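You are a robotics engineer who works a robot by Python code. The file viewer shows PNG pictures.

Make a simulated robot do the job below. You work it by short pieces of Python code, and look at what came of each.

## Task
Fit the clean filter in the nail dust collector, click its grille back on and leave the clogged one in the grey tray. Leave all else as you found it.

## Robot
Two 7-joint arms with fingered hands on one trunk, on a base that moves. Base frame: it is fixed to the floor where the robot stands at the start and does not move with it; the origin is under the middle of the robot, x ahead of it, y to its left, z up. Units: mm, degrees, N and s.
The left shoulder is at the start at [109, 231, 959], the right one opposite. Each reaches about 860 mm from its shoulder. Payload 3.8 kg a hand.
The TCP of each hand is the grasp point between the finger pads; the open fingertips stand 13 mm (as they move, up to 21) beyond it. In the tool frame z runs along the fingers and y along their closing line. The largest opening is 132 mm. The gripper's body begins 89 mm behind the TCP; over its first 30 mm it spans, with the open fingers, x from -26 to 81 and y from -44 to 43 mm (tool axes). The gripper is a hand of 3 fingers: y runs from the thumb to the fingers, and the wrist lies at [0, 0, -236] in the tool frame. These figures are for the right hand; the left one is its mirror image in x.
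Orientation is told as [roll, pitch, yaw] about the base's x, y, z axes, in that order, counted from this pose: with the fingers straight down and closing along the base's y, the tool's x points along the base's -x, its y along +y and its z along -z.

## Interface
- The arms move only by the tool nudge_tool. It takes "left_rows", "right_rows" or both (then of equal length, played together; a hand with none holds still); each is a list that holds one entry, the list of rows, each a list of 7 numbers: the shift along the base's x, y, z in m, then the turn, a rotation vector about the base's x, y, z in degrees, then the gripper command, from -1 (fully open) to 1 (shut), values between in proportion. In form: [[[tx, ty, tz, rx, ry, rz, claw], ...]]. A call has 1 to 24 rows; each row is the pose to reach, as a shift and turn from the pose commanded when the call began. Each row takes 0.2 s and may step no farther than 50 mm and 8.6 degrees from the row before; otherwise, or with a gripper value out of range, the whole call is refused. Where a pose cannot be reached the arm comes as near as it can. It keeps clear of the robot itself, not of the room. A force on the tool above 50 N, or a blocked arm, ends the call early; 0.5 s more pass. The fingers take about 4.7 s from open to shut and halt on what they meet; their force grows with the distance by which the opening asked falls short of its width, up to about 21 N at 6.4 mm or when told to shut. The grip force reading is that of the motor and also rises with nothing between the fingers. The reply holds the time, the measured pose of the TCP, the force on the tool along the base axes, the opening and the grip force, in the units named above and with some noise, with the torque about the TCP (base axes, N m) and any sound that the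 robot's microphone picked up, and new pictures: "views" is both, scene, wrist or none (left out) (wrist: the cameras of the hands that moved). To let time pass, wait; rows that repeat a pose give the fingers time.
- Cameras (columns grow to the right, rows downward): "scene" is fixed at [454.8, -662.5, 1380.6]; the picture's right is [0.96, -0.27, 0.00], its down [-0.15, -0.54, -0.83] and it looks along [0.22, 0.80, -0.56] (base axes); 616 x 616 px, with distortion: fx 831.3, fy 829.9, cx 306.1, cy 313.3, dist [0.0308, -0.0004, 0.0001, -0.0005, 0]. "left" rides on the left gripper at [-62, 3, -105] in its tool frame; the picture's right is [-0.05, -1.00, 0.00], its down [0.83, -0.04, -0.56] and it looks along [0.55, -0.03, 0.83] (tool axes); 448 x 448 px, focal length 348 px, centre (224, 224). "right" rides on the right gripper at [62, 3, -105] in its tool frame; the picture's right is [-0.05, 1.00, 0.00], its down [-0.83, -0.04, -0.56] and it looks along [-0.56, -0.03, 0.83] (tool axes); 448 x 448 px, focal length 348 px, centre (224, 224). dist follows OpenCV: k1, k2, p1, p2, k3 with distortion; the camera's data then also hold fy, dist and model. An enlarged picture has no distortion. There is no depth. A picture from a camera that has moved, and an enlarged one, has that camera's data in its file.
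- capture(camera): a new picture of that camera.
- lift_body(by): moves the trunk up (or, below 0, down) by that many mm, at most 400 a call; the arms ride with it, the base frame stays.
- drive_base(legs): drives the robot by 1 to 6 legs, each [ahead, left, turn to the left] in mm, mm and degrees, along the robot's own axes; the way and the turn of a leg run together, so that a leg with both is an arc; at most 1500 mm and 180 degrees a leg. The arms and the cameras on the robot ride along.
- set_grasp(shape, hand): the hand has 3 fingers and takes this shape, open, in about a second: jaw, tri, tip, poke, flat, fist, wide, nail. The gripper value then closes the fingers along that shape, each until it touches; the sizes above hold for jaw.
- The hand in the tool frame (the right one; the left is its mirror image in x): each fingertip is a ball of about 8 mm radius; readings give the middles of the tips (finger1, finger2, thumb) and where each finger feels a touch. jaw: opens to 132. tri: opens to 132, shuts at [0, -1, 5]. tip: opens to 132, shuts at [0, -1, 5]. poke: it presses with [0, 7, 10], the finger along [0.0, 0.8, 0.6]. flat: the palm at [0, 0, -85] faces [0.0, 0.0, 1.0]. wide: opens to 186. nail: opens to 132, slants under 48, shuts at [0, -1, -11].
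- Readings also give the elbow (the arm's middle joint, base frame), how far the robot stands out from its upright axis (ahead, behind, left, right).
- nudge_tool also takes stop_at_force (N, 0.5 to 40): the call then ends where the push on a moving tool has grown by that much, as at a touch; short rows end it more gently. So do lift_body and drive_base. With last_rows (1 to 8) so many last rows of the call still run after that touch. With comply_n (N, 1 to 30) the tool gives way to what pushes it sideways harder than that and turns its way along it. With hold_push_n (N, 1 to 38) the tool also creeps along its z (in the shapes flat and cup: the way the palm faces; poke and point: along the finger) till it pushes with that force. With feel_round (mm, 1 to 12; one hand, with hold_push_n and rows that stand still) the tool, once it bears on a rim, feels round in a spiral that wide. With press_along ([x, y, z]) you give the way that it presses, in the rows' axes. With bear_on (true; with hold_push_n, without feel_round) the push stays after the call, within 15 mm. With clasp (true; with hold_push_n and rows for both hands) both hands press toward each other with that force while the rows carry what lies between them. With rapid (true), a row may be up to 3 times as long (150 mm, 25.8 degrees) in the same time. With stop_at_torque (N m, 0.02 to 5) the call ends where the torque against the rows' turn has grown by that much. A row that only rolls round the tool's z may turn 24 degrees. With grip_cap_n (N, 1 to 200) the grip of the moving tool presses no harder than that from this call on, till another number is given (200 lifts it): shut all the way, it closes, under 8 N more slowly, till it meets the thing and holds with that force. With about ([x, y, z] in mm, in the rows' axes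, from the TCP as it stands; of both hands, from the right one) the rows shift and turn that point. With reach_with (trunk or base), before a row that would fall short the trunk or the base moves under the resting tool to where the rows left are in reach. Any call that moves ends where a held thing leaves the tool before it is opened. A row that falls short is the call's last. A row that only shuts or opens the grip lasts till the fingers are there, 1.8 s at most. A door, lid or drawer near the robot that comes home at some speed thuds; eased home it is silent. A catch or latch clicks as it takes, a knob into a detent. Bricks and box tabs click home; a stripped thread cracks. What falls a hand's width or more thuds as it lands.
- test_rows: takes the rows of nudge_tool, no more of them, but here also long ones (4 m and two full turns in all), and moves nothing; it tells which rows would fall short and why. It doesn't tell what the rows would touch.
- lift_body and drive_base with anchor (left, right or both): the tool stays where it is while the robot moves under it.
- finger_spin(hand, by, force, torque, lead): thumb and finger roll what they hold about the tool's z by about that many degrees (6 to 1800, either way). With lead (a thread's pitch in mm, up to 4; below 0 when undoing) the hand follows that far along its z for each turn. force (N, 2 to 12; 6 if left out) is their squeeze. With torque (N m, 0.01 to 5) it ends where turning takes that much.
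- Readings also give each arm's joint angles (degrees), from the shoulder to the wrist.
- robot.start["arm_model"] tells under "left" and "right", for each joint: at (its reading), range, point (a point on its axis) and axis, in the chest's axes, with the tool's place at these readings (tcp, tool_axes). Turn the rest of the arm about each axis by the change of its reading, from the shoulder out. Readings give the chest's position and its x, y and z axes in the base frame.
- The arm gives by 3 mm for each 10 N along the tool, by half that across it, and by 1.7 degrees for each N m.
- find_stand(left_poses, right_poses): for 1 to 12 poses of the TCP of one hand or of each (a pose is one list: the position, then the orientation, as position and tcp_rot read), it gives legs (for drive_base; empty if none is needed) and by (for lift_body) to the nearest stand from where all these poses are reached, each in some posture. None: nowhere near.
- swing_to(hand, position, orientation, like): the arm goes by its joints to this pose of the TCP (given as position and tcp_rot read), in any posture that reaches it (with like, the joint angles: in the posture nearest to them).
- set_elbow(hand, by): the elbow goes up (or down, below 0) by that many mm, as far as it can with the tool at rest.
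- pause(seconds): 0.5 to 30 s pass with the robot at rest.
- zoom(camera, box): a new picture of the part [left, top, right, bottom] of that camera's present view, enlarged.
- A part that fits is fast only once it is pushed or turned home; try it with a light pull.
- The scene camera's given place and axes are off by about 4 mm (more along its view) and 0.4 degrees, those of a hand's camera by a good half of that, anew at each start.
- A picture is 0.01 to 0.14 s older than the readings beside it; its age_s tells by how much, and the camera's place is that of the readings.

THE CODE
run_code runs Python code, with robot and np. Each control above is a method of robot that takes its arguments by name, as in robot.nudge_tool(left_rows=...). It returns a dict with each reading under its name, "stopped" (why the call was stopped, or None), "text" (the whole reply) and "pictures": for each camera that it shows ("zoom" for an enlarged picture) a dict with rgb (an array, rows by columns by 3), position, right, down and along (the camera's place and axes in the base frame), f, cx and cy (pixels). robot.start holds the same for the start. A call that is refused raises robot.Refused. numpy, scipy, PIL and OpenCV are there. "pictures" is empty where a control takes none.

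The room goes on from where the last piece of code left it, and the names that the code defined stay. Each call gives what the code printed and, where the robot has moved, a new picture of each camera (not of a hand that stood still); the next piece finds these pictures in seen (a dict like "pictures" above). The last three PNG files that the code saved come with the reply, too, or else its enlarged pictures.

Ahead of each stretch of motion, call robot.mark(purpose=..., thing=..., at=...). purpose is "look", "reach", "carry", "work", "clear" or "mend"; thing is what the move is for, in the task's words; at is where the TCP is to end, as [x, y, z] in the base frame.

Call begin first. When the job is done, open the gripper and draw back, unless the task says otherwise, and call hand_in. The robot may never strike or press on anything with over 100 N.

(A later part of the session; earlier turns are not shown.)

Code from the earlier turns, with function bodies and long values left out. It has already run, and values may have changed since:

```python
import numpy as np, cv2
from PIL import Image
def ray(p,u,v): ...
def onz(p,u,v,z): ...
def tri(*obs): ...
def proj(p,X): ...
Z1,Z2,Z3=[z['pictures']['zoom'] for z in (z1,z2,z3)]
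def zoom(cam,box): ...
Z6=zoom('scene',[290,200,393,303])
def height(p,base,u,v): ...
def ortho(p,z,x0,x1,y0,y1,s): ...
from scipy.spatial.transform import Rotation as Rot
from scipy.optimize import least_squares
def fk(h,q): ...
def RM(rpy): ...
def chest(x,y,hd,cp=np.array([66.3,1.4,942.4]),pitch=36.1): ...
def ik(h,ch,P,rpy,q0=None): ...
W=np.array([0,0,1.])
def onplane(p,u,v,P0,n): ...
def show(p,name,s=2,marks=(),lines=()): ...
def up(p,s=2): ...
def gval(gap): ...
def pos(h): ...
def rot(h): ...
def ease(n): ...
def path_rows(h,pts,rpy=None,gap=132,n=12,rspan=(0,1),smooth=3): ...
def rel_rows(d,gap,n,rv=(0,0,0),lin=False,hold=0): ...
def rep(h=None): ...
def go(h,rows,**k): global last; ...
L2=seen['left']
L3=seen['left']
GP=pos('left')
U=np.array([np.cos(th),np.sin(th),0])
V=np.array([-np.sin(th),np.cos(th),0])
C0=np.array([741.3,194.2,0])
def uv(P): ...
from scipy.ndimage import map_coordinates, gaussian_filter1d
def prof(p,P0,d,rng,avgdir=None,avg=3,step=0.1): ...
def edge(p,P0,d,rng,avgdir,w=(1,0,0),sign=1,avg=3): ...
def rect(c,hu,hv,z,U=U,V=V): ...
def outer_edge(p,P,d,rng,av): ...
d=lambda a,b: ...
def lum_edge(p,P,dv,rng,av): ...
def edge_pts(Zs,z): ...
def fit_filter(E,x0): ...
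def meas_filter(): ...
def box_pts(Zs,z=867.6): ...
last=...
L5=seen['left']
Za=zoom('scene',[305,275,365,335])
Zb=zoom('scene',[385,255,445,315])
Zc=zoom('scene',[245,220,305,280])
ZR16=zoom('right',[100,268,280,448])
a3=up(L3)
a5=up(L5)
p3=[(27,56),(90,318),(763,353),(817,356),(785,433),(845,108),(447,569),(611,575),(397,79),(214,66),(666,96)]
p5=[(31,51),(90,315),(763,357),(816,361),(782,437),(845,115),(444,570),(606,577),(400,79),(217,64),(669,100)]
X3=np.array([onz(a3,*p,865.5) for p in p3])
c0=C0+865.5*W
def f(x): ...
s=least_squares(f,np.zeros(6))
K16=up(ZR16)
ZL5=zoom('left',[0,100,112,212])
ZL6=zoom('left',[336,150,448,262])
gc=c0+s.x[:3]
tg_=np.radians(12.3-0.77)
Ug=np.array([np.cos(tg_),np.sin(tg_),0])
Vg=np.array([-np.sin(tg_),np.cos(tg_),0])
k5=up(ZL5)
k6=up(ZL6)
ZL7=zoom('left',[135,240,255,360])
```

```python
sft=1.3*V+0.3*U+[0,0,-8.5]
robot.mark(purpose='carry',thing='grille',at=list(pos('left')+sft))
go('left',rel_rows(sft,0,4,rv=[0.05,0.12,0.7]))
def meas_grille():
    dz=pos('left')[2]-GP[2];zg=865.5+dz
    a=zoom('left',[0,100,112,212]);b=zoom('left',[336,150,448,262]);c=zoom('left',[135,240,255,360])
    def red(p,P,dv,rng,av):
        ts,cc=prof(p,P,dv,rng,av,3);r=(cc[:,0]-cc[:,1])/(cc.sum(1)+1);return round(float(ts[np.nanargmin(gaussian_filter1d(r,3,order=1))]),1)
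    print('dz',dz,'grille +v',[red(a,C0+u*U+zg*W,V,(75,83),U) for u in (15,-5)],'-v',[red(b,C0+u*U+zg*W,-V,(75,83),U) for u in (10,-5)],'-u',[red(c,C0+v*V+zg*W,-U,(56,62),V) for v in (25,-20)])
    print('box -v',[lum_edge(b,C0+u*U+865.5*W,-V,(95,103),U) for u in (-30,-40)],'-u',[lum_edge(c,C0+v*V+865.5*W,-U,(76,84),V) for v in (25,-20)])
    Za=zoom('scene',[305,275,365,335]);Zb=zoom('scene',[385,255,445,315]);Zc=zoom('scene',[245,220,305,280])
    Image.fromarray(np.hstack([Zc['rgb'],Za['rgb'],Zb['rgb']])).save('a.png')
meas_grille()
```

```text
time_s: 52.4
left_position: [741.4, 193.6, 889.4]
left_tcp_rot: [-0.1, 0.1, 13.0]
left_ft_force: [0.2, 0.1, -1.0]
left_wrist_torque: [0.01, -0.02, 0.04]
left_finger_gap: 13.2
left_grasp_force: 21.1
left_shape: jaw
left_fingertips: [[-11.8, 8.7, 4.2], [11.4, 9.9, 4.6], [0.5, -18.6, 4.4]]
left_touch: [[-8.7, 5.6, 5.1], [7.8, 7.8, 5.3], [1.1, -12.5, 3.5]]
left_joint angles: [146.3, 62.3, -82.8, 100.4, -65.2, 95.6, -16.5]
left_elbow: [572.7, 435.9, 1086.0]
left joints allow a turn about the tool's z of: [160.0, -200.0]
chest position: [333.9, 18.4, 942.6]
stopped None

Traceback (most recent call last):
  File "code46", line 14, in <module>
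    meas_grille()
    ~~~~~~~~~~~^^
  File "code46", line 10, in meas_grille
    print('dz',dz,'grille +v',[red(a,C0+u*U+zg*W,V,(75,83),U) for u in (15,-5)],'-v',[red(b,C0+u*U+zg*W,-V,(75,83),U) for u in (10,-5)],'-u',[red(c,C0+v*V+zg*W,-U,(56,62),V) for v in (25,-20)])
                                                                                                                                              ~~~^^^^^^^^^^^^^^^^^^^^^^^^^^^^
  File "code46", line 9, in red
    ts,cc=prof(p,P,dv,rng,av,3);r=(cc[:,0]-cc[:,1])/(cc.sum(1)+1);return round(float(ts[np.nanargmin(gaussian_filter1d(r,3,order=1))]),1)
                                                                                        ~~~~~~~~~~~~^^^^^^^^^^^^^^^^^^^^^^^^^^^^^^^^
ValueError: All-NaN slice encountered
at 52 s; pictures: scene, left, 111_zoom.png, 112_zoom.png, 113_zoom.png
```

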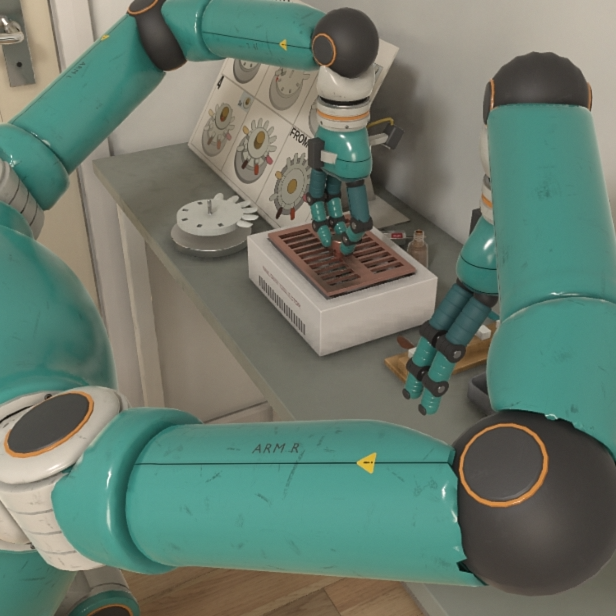

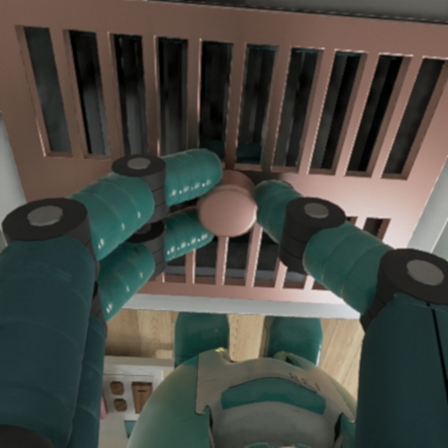

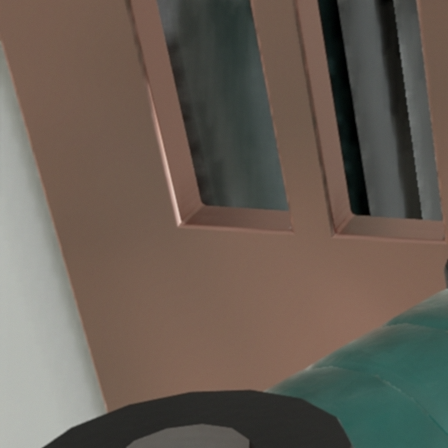

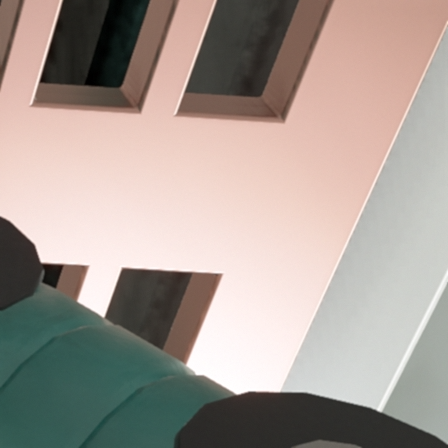

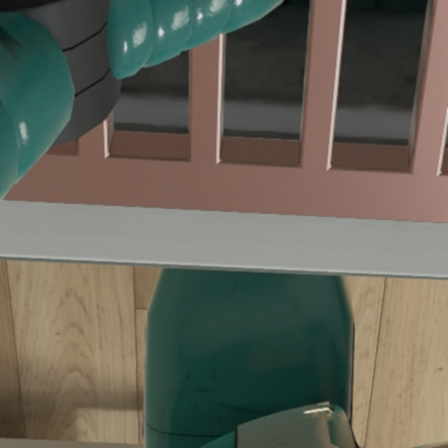

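```python
def meas_grille(dz=None):
    dz=pos('left')[2]-GP[2] if dz is None else dz;zg=865.5+dz
    a=zoom('left',[0,100,112,212]);b=zoom('left',[336,150,448,262]);c=zoom('left',[140,200,350,410])
    def red(p,P,dv,rng,av):
        ts,cc=prof(p,P,dv,rng,av,3);r=(cc[:,0]-cc[:,1])/(cc.sum(1)+1);g=gaussian_filter1d(r,3,order=1)
        return np.nan if np.isnan(g).all() else round(float(ts[np.nanargmin(g)]),1)
    print('dz',dz,'grille +v',[red(a,C0+u*U+zg*W,V,(75,83),U) for u in (15,-5)],'-v',[red(b,C0+u*U+zg*W,-V,(75,83),U) for u in (10,-5)],'-u',[red(c,C0+v*V+zg*W,-U,(56,62),V) for v in (25,-30)])
    print('box -v',[lum_edge(b,C0+u*U+865.5*W,-V,(95,103),U) for u in (-22,-27)],'-u',[lum_edge(c,C0+v*V+865.5*W,-U,(76,81),V) for v in (25,-30)])
    Za=zoom('scene',[305,275,365,335]);Zb=zoom('scene',[385,255,445,315]);Zc=zoom('scene',[245,220,305,280])
    Image.fromarray(np.hstack([Zc['rgb'],Za['rgb'],Zb['rgb']])).save('a.png')
meas_grille(8.7)
show(zoom('right',[100,288,280,448]),'b.png')
```

```text
dz 8.7 grille +v [77.5, 77.5] -v [82.5, 82.5] -u [61.0, 61.4]
box -v [101.8, 101.8] -u [77.8, 78.8]
at 52 s; pictures: a.png, b.png
```

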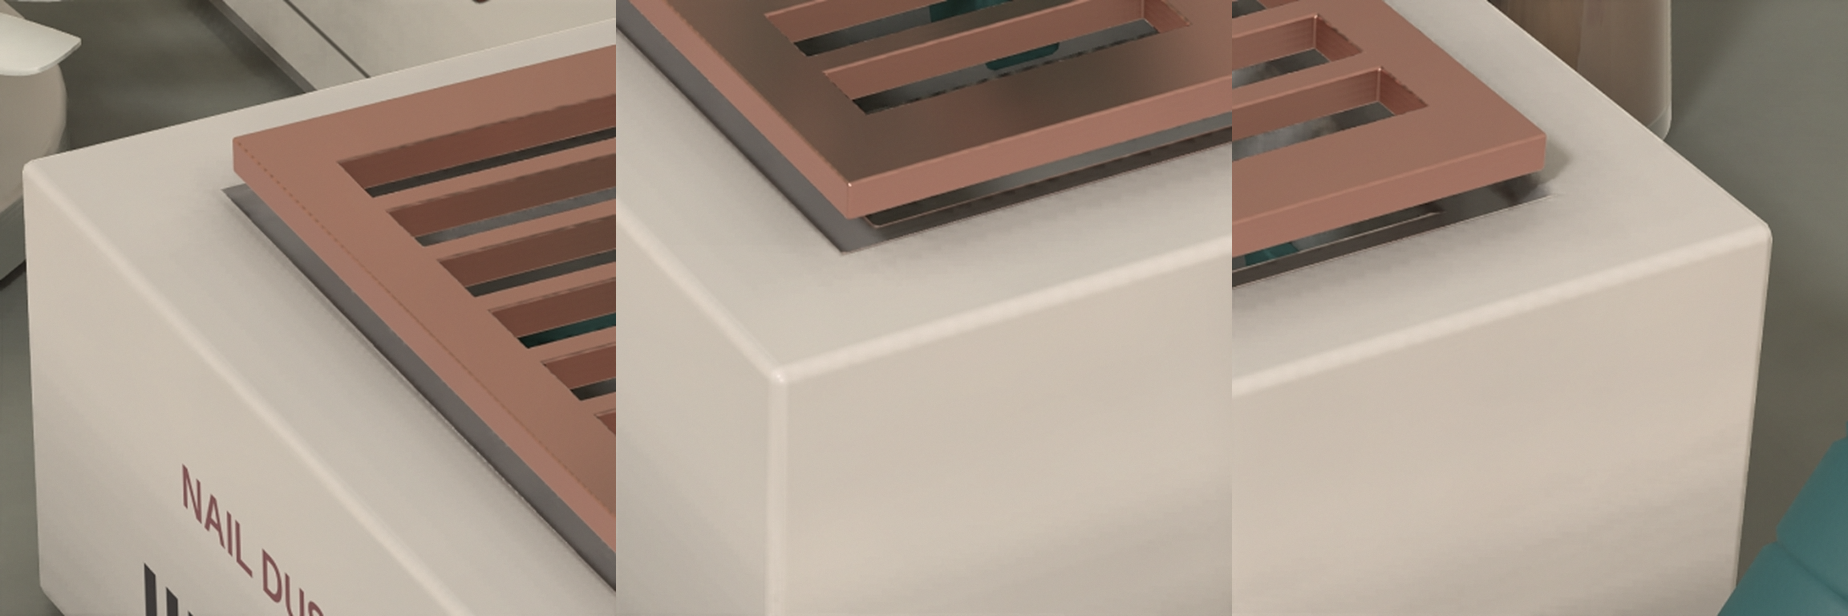

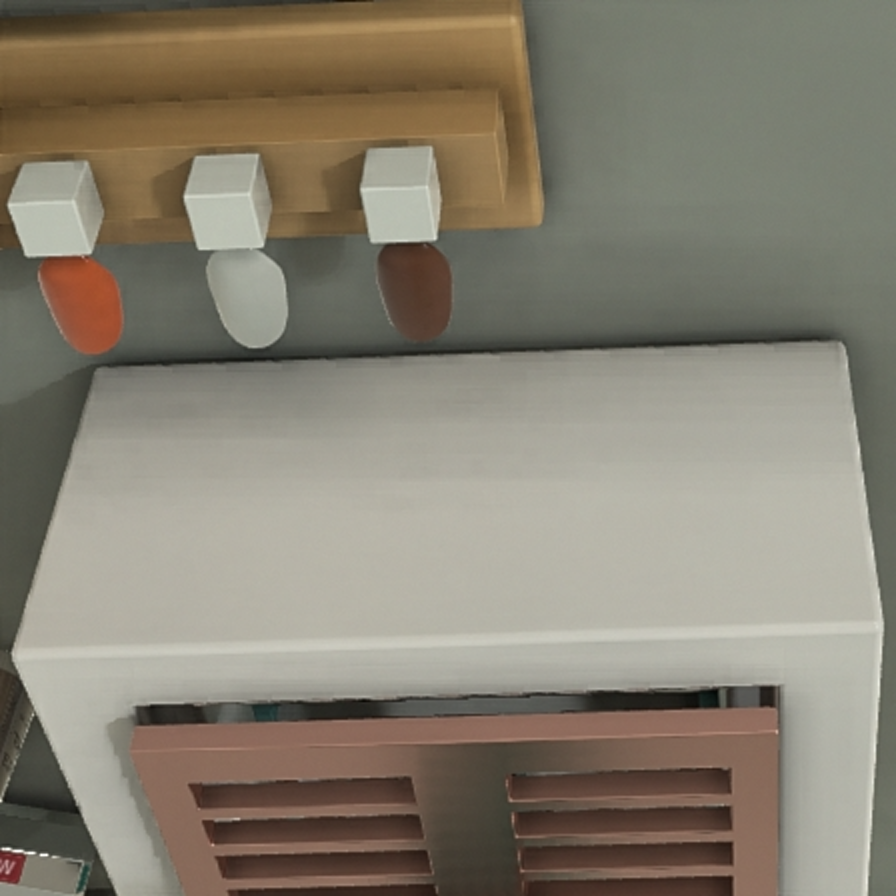

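```python
s_=0.6*V
rows=[[[s_[0]/1000,s_[1]/1000,-dz/1000,0,0,0.05,1.0] for dz in (1.5,3.5,5.5,7.5,9,10.5,11.5)]]
robot.mark(purpose='carry',thing='grille',at=list(pos('left')+s_+[0,0,-9]))
go('left',rows,stop_at_force=5)
def corners():
    Za=zoom('scene',[305,275,365,335]);Zb=zoom('scene',[385,255,445,315]);Zc=zoom('scene',[245,220,305,280])
    Image.fromarray(np.hstack([Zc['rgb'],Za['rgb'],Zb['rgb']])).save('a.png')
corners()
```

```text
time_s: 54.6
left_position: [741.1, 194.5, 882.0]
left_tcp_rot: [0.0, 0.1, 13.0]
left_ft_force: [0.7, 0.5, 1.2]
left_wrist_torque: [0.01, 0.02, 0.0]
left_finger_gap: 13.3
left_grasp_force: 21.1
left_shape: jaw
left_fingertips: [[-11.8, 8.7, 4.2], [12.1, 10.5, 4.3], [0.5, -18.6, 4.4]]
left_touch: [[-7.8, 4.6, 5.4], [7.8, 6.5, 4.7], [1.3, -11.6, 4.5]]
left_joint angles: [145.4, 62.5, -82.8, 101.3, -65.9, 94.9, -16.2]
left_elbow: [572.2, 438.2, 1080.7]
left joints allow a turn about the tool's z of: [160.0, -200.0]
chest position: [333.8, 18.4, 942.6]
heard: snap
stopped in row 7 (left hand): the force on the tool changed by as much as was asked; the commanded pose now lies on the row's line, as far along as the tool got
stopped stopped in row 7 (left hand): the force on the tool changed by as much as was asked; the commanded pose now lies on the row's line, as far along as the tool got
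at 55 s; pictures: scene, left, a.png
```

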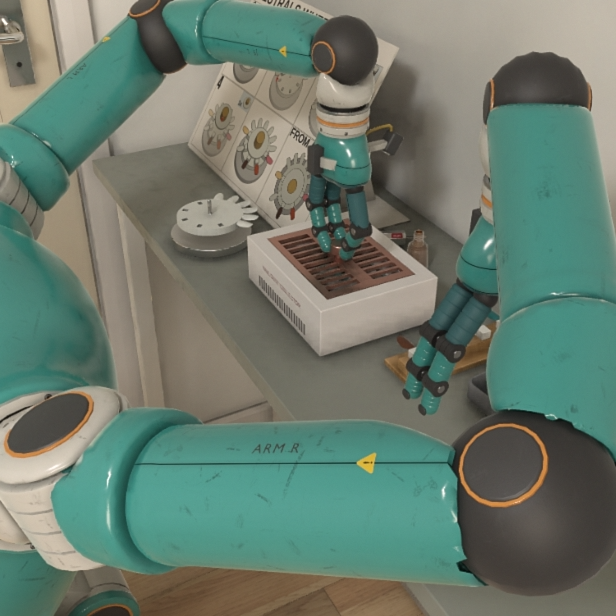

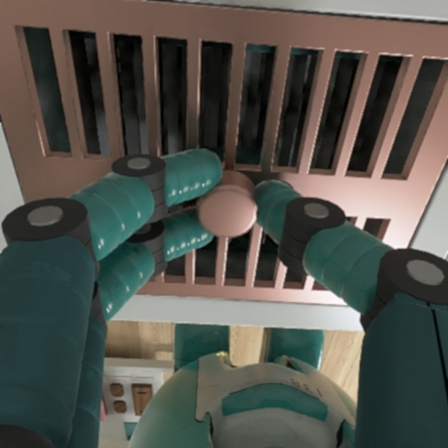

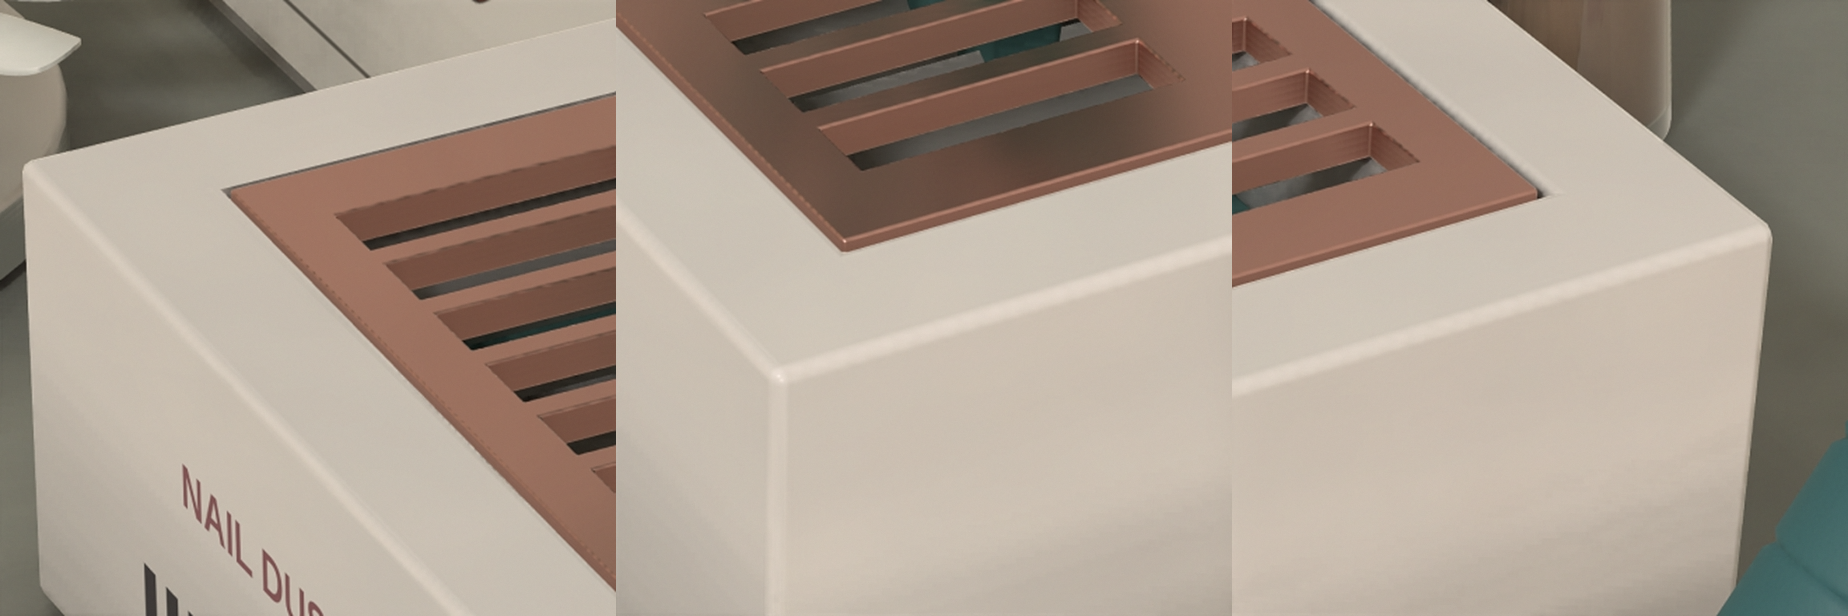

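```python
robot.mark(purpose='work',thing='grille',at=list(pos('left')+[0,0,-1.5]))
go('left',rel_rows([0,0,-5],0,5,lin=True,hold=2),stop_at_force=14)
corners()
Z12=zoom('scene',[235,190,450,370]);Image.fromarray(np.hstack([Z1['rgb'],Z12['rgb']])).save('b.png')
```

```text
time_s: 56.2
left_position: [740.3, 193.5, 880.7]
left_tcp_rot: [-0.1, -0.1, 13.1]
left_ft_force: [-0.8, 1.3, 9.5]
left_mean force: [0.16, 1.08, 10.58]
left_wrist_torque: [0.0, 0.02, 0.04]
left_finger_gap: 13.5
left_grasp_force: 20.9
left_shape: jaw
left_fingertips: [[-11.8, 8.7, 4.2], [12.1, 10.5, 4.3], [0.5, -18.6, 4.4]]
left_touch: [[-8.2, 5.3, 5.6], [8.3, 6.7, 5.3], [0.7, -11.8, 3.9]]
left_joint angles: [145.2, 62.6, -82.7, 101.4, -66.2, 94.7, -16.1]
left_elbow: [572.1, 439.9, 1079.5]
left joints allow a turn about the tool's z of: [160.0, -200.0]
chest position: [333.4, 18.3, 942.6]
stopped None
at 56 s; pictures: scene, a.png, b.png
```

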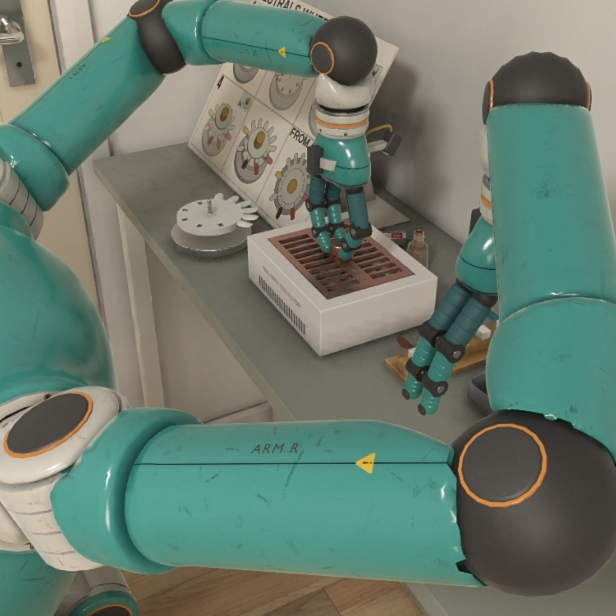

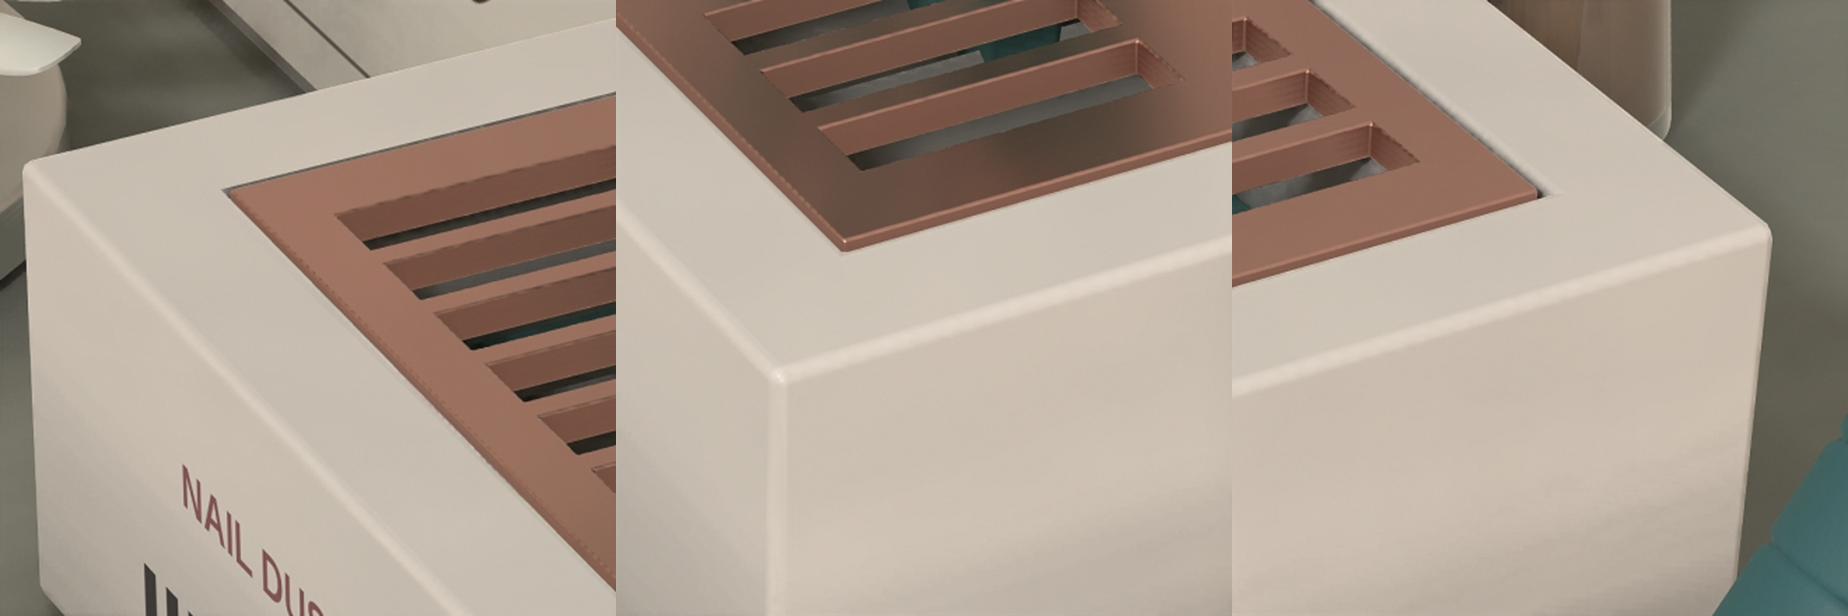

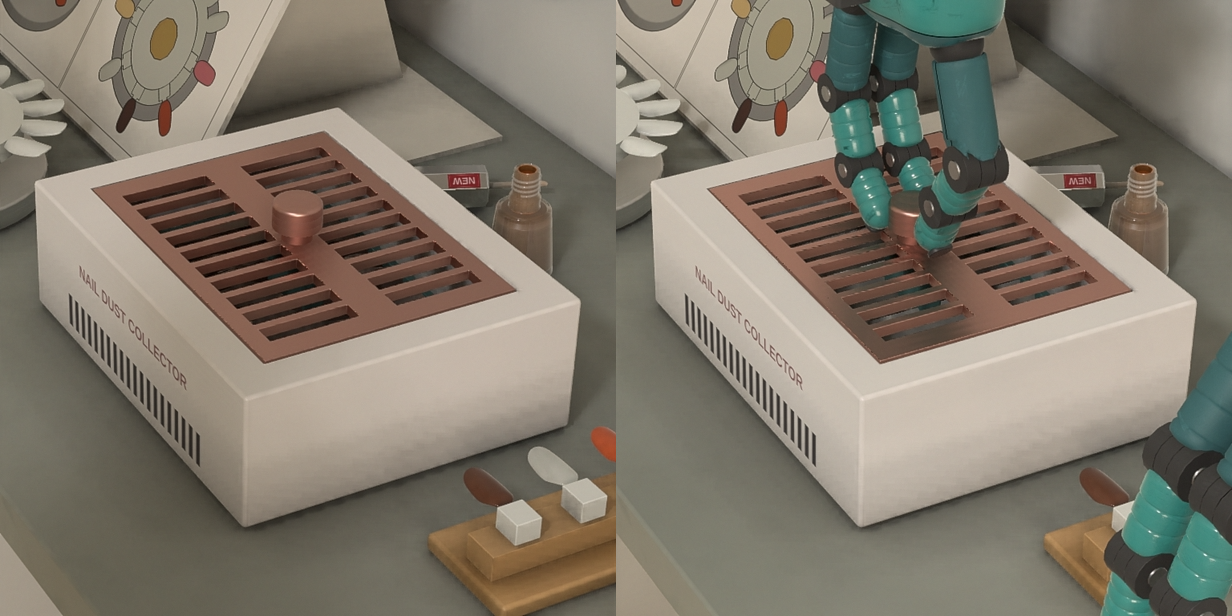

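```python
robot.mark(purpose='work',thing='grille',at=list(pos('left')+[0,0,2]))
go('left',rel_rows([0,0,6.8],0,6,hold=3),stop_at_force=14.5)
corners()
```

```text
time_s: 58.2
left_position: [739.6, 193.7, 881.3]
left_tcp_rot: [0.1, 0.0, 13.0]
left_ft_force: [-0.7, 0.0, -2.1]
left_mean force: [-0.25, -0.1, -2.49]
left_wrist_torque: [0.06, 0.0, 0.0]
left_finger_gap: 13.3
left_grasp_force: 21.2
left_shape: jaw
left_fingertips: [[-12.1, 9.1, 4.2], [12.1, 11.5, 4.7], [0.5, -18.6, 4.4]]
left_touch: [[-8.5, 5.1, 5.1], [8.3, 6.6, 5.2], [0.6, -12.7, 4.0]]
left_joint angles: [145.3, 62.4, -82.6, 101.2, -65.9, 95.1, -16.2]
left_elbow: [573.9, 435.9, 1080.6]
left joints allow a turn about the tool's z of: [160.0, -200.0]
chest position: [334.0, 18.4, 942.5]
stopped None
at 58 s; pictures: scene, a.png
```

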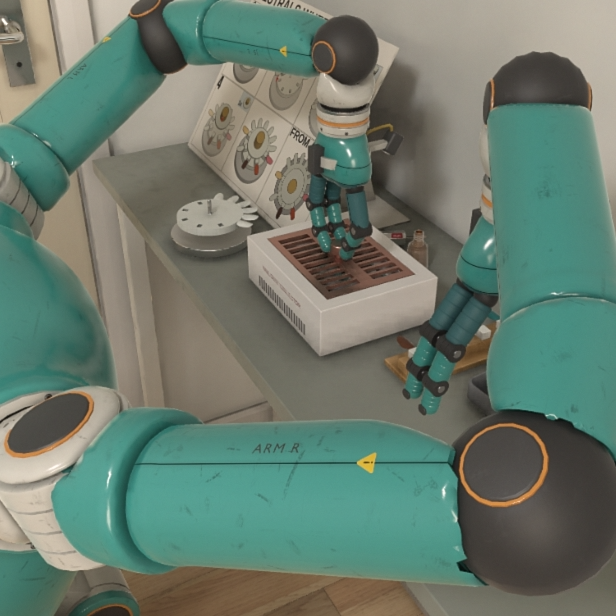

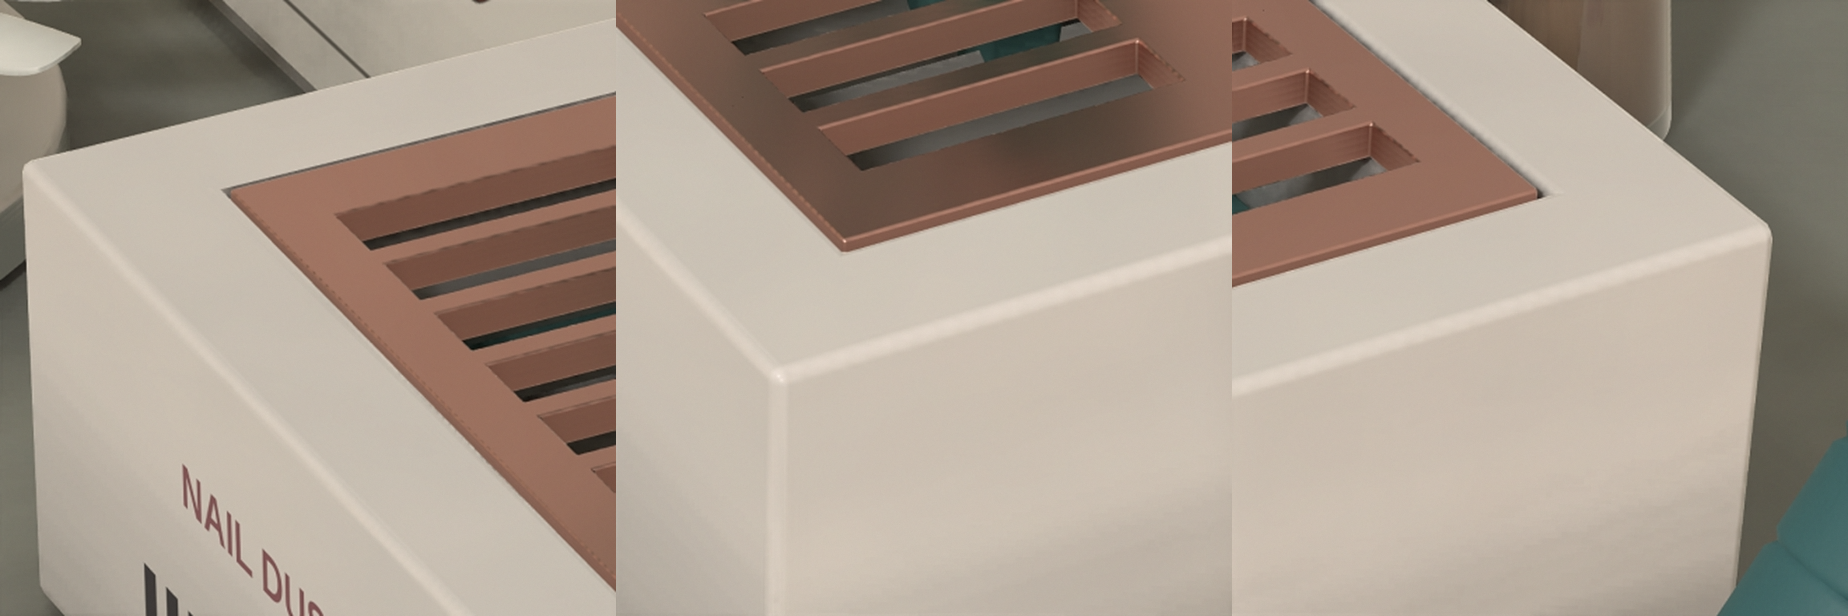

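```python
robot.mark(purpose='clear',thing='grille',at=[650,270,990])
go('left',[[[0,0,0,0,0,0,gval(34)]]])
lr=path_rows('left',[[740,194,960],[650,270,990]],None,gap=132,n=18)
rr=path_rows('right',[[700,-165,970]],None,gap=132,n=18)
t=robot.test_rows(left_rows=lr,right_rows=rr)['text'];print(t)
if t.startswith('every row') and 'left_touch' not in last:
    last=robot.nudge_tool(left_rows=lr,right_rows=rr);rep()
    Z13=zoom('scene',[235,190,450,370]);Image.fromarray(np.hstack([Z1['rgb'],Z13['rgb']])).save('b.png')
    Z14=zoom('scene',[290,200,393,303]);Image.fromarray(np.hstack([Z6['rgb'],Z14['rgb']])).save('c.png')
```

```text
time_s: 59.5
left_position: [740.4, 193.8, 882.3]
left_tcp_rot: [0.0, 0.0, 13.0]
left_ft_force: [-0.1, -0.7, -0.8]
left_mean force: [0.02, 0.09, -0.89]
left_wrist_torque: [0.01, 0.03, -0.02]
left_finger_gap: 33.8
left_grasp_force: 0.0
left_shape: jaw
left_fingertips: [[-12.6, 24.9, 5.4], [11.8, 25.8, 5.0], [-0.2, -26.7, 4.2]]
left_joint angles: [145.4, 62.5, -82.6, 101.1, -65.9, 95.1, -16.2]
left_elbow: [574.8, 440.4, 1081.3]
left joints allow a turn about the tool's z of: [160.0, -200.0]
chest position: [333.9, 18.4, 942.6]
stopped None

every row is in reach
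left fingertips at the last pose, as now bent (base frame): [[657.0, 298.0, 986.0], [633.0, 292.0, 986.0], [657.0, 245.0, 986.0]]
right fingertips at the last pose, as now bent (base frame): [[630.0, -191.0, 966.0], [625.0, -167.0, 965.0], [774.0, -148.0, 965.0]]
time_s: 63.3
left_position: [650.2, 270.1, 990.6]
left_tcp_rot: [0.0, -0.1, 12.9]
left_ft_force: [0.0, -0.2, -1.0]
left_wrist_torque: [-0.03, -0.01, 0.01]
left_finger_gap: 131.8
left_grasp_force: 0.0
left_shape: jaw
left_fingertips: [[-12.0, 74.2, 4.9], [11.6, 74.0, 4.4], [0.1, -75.5, 4.6]]
left_joint angles: [155.1, 78.6, -75.0, 107.6, -53.7, 110.1, -17.0]
left_elbow: [495.2, 494.1, 1108.5]
right_position: [699.8, -164.1, 969.5]
right_tcp_rot: [0.2, 0.0, 102.1]
right_ft_force: [0.2, 0.1, -0.6]
right_wrist_torque: [-0.01, -0.04, -0.04]
right_finger_gap: 131.7
right_grasp_force: 0.2
right_shape: jaw
right_fingertips: [[11.4, 73.9, 4.6], [-11.9, 74.0, 4.9], [0.0, -75.3, 5.5]]
right_joint angles: [145.5, 89.2, -64.8, 115.8, 126.5, -113.0, -113.5]
right_elbow: [622.0, -418.4, 1073.4]
left joints allow a turn about the tool's z of: [160.0, -190.0]
right joints allow a turn about the tool's z of: [290.0, -60.0]
chest position: [334.3, 18.3, 943.1]
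stopped None
at 63 s; pictures: scene, right, left, b.png, c.png
```

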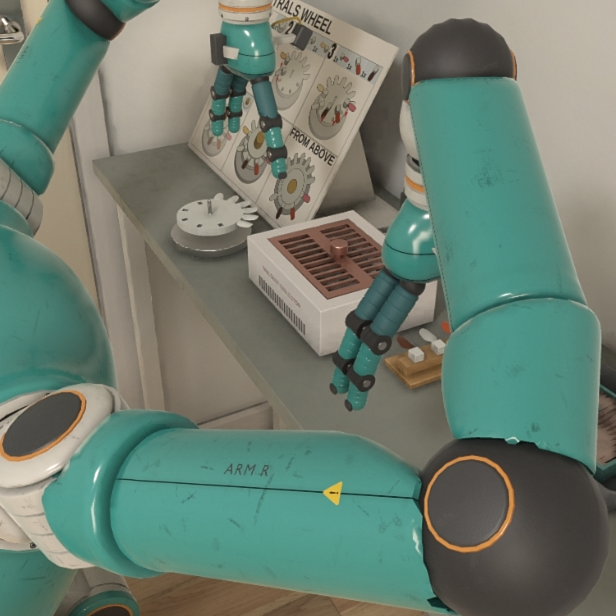

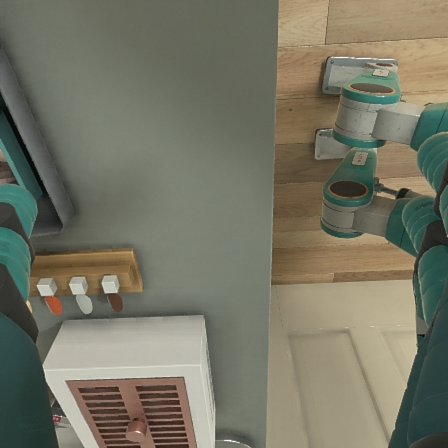

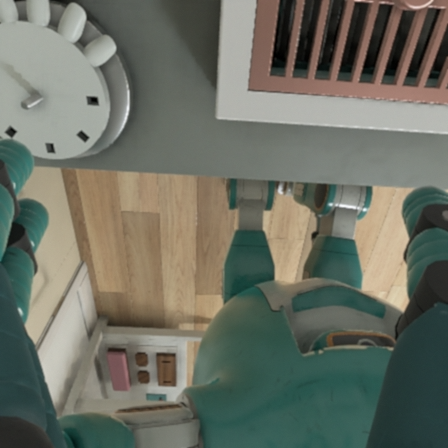

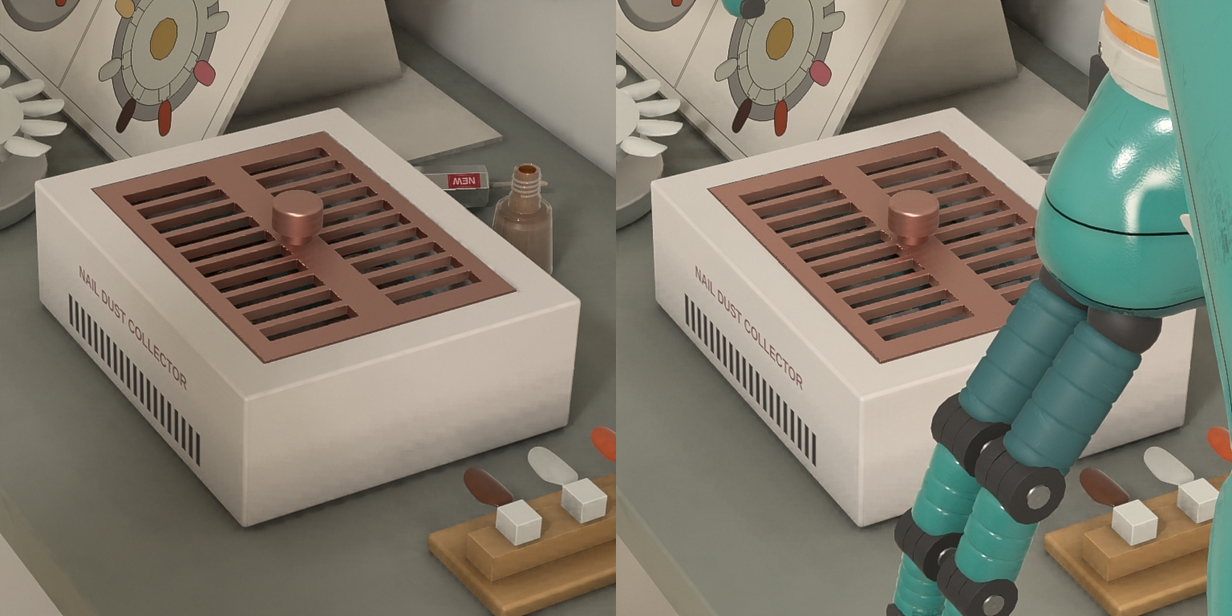

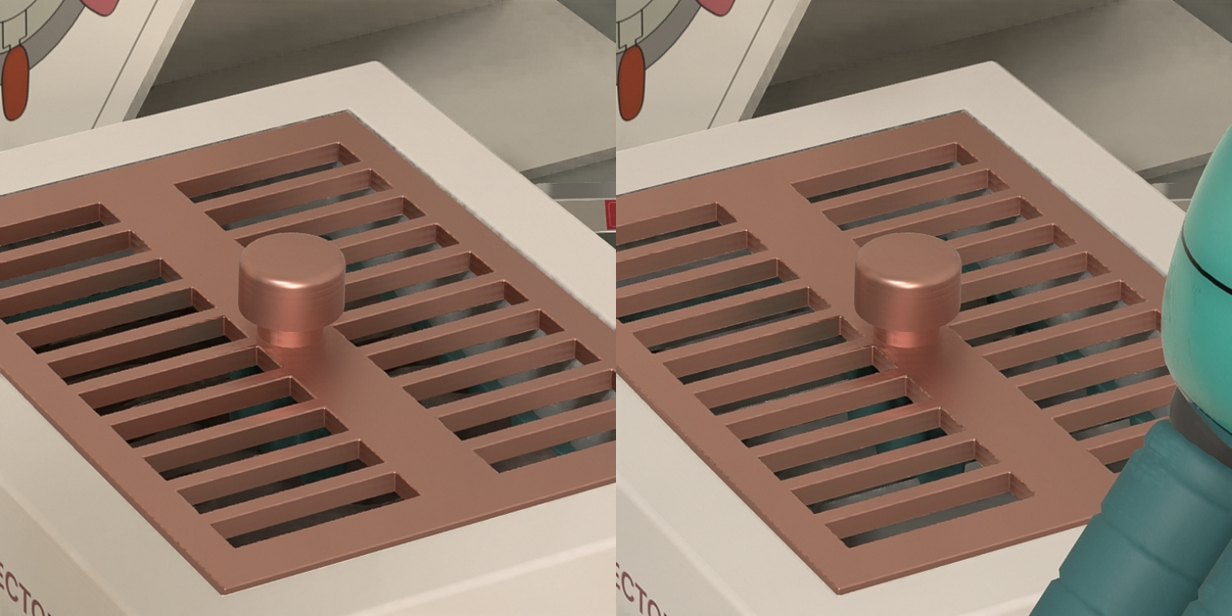

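Request:
hand_in()

```text
Handed in.
```

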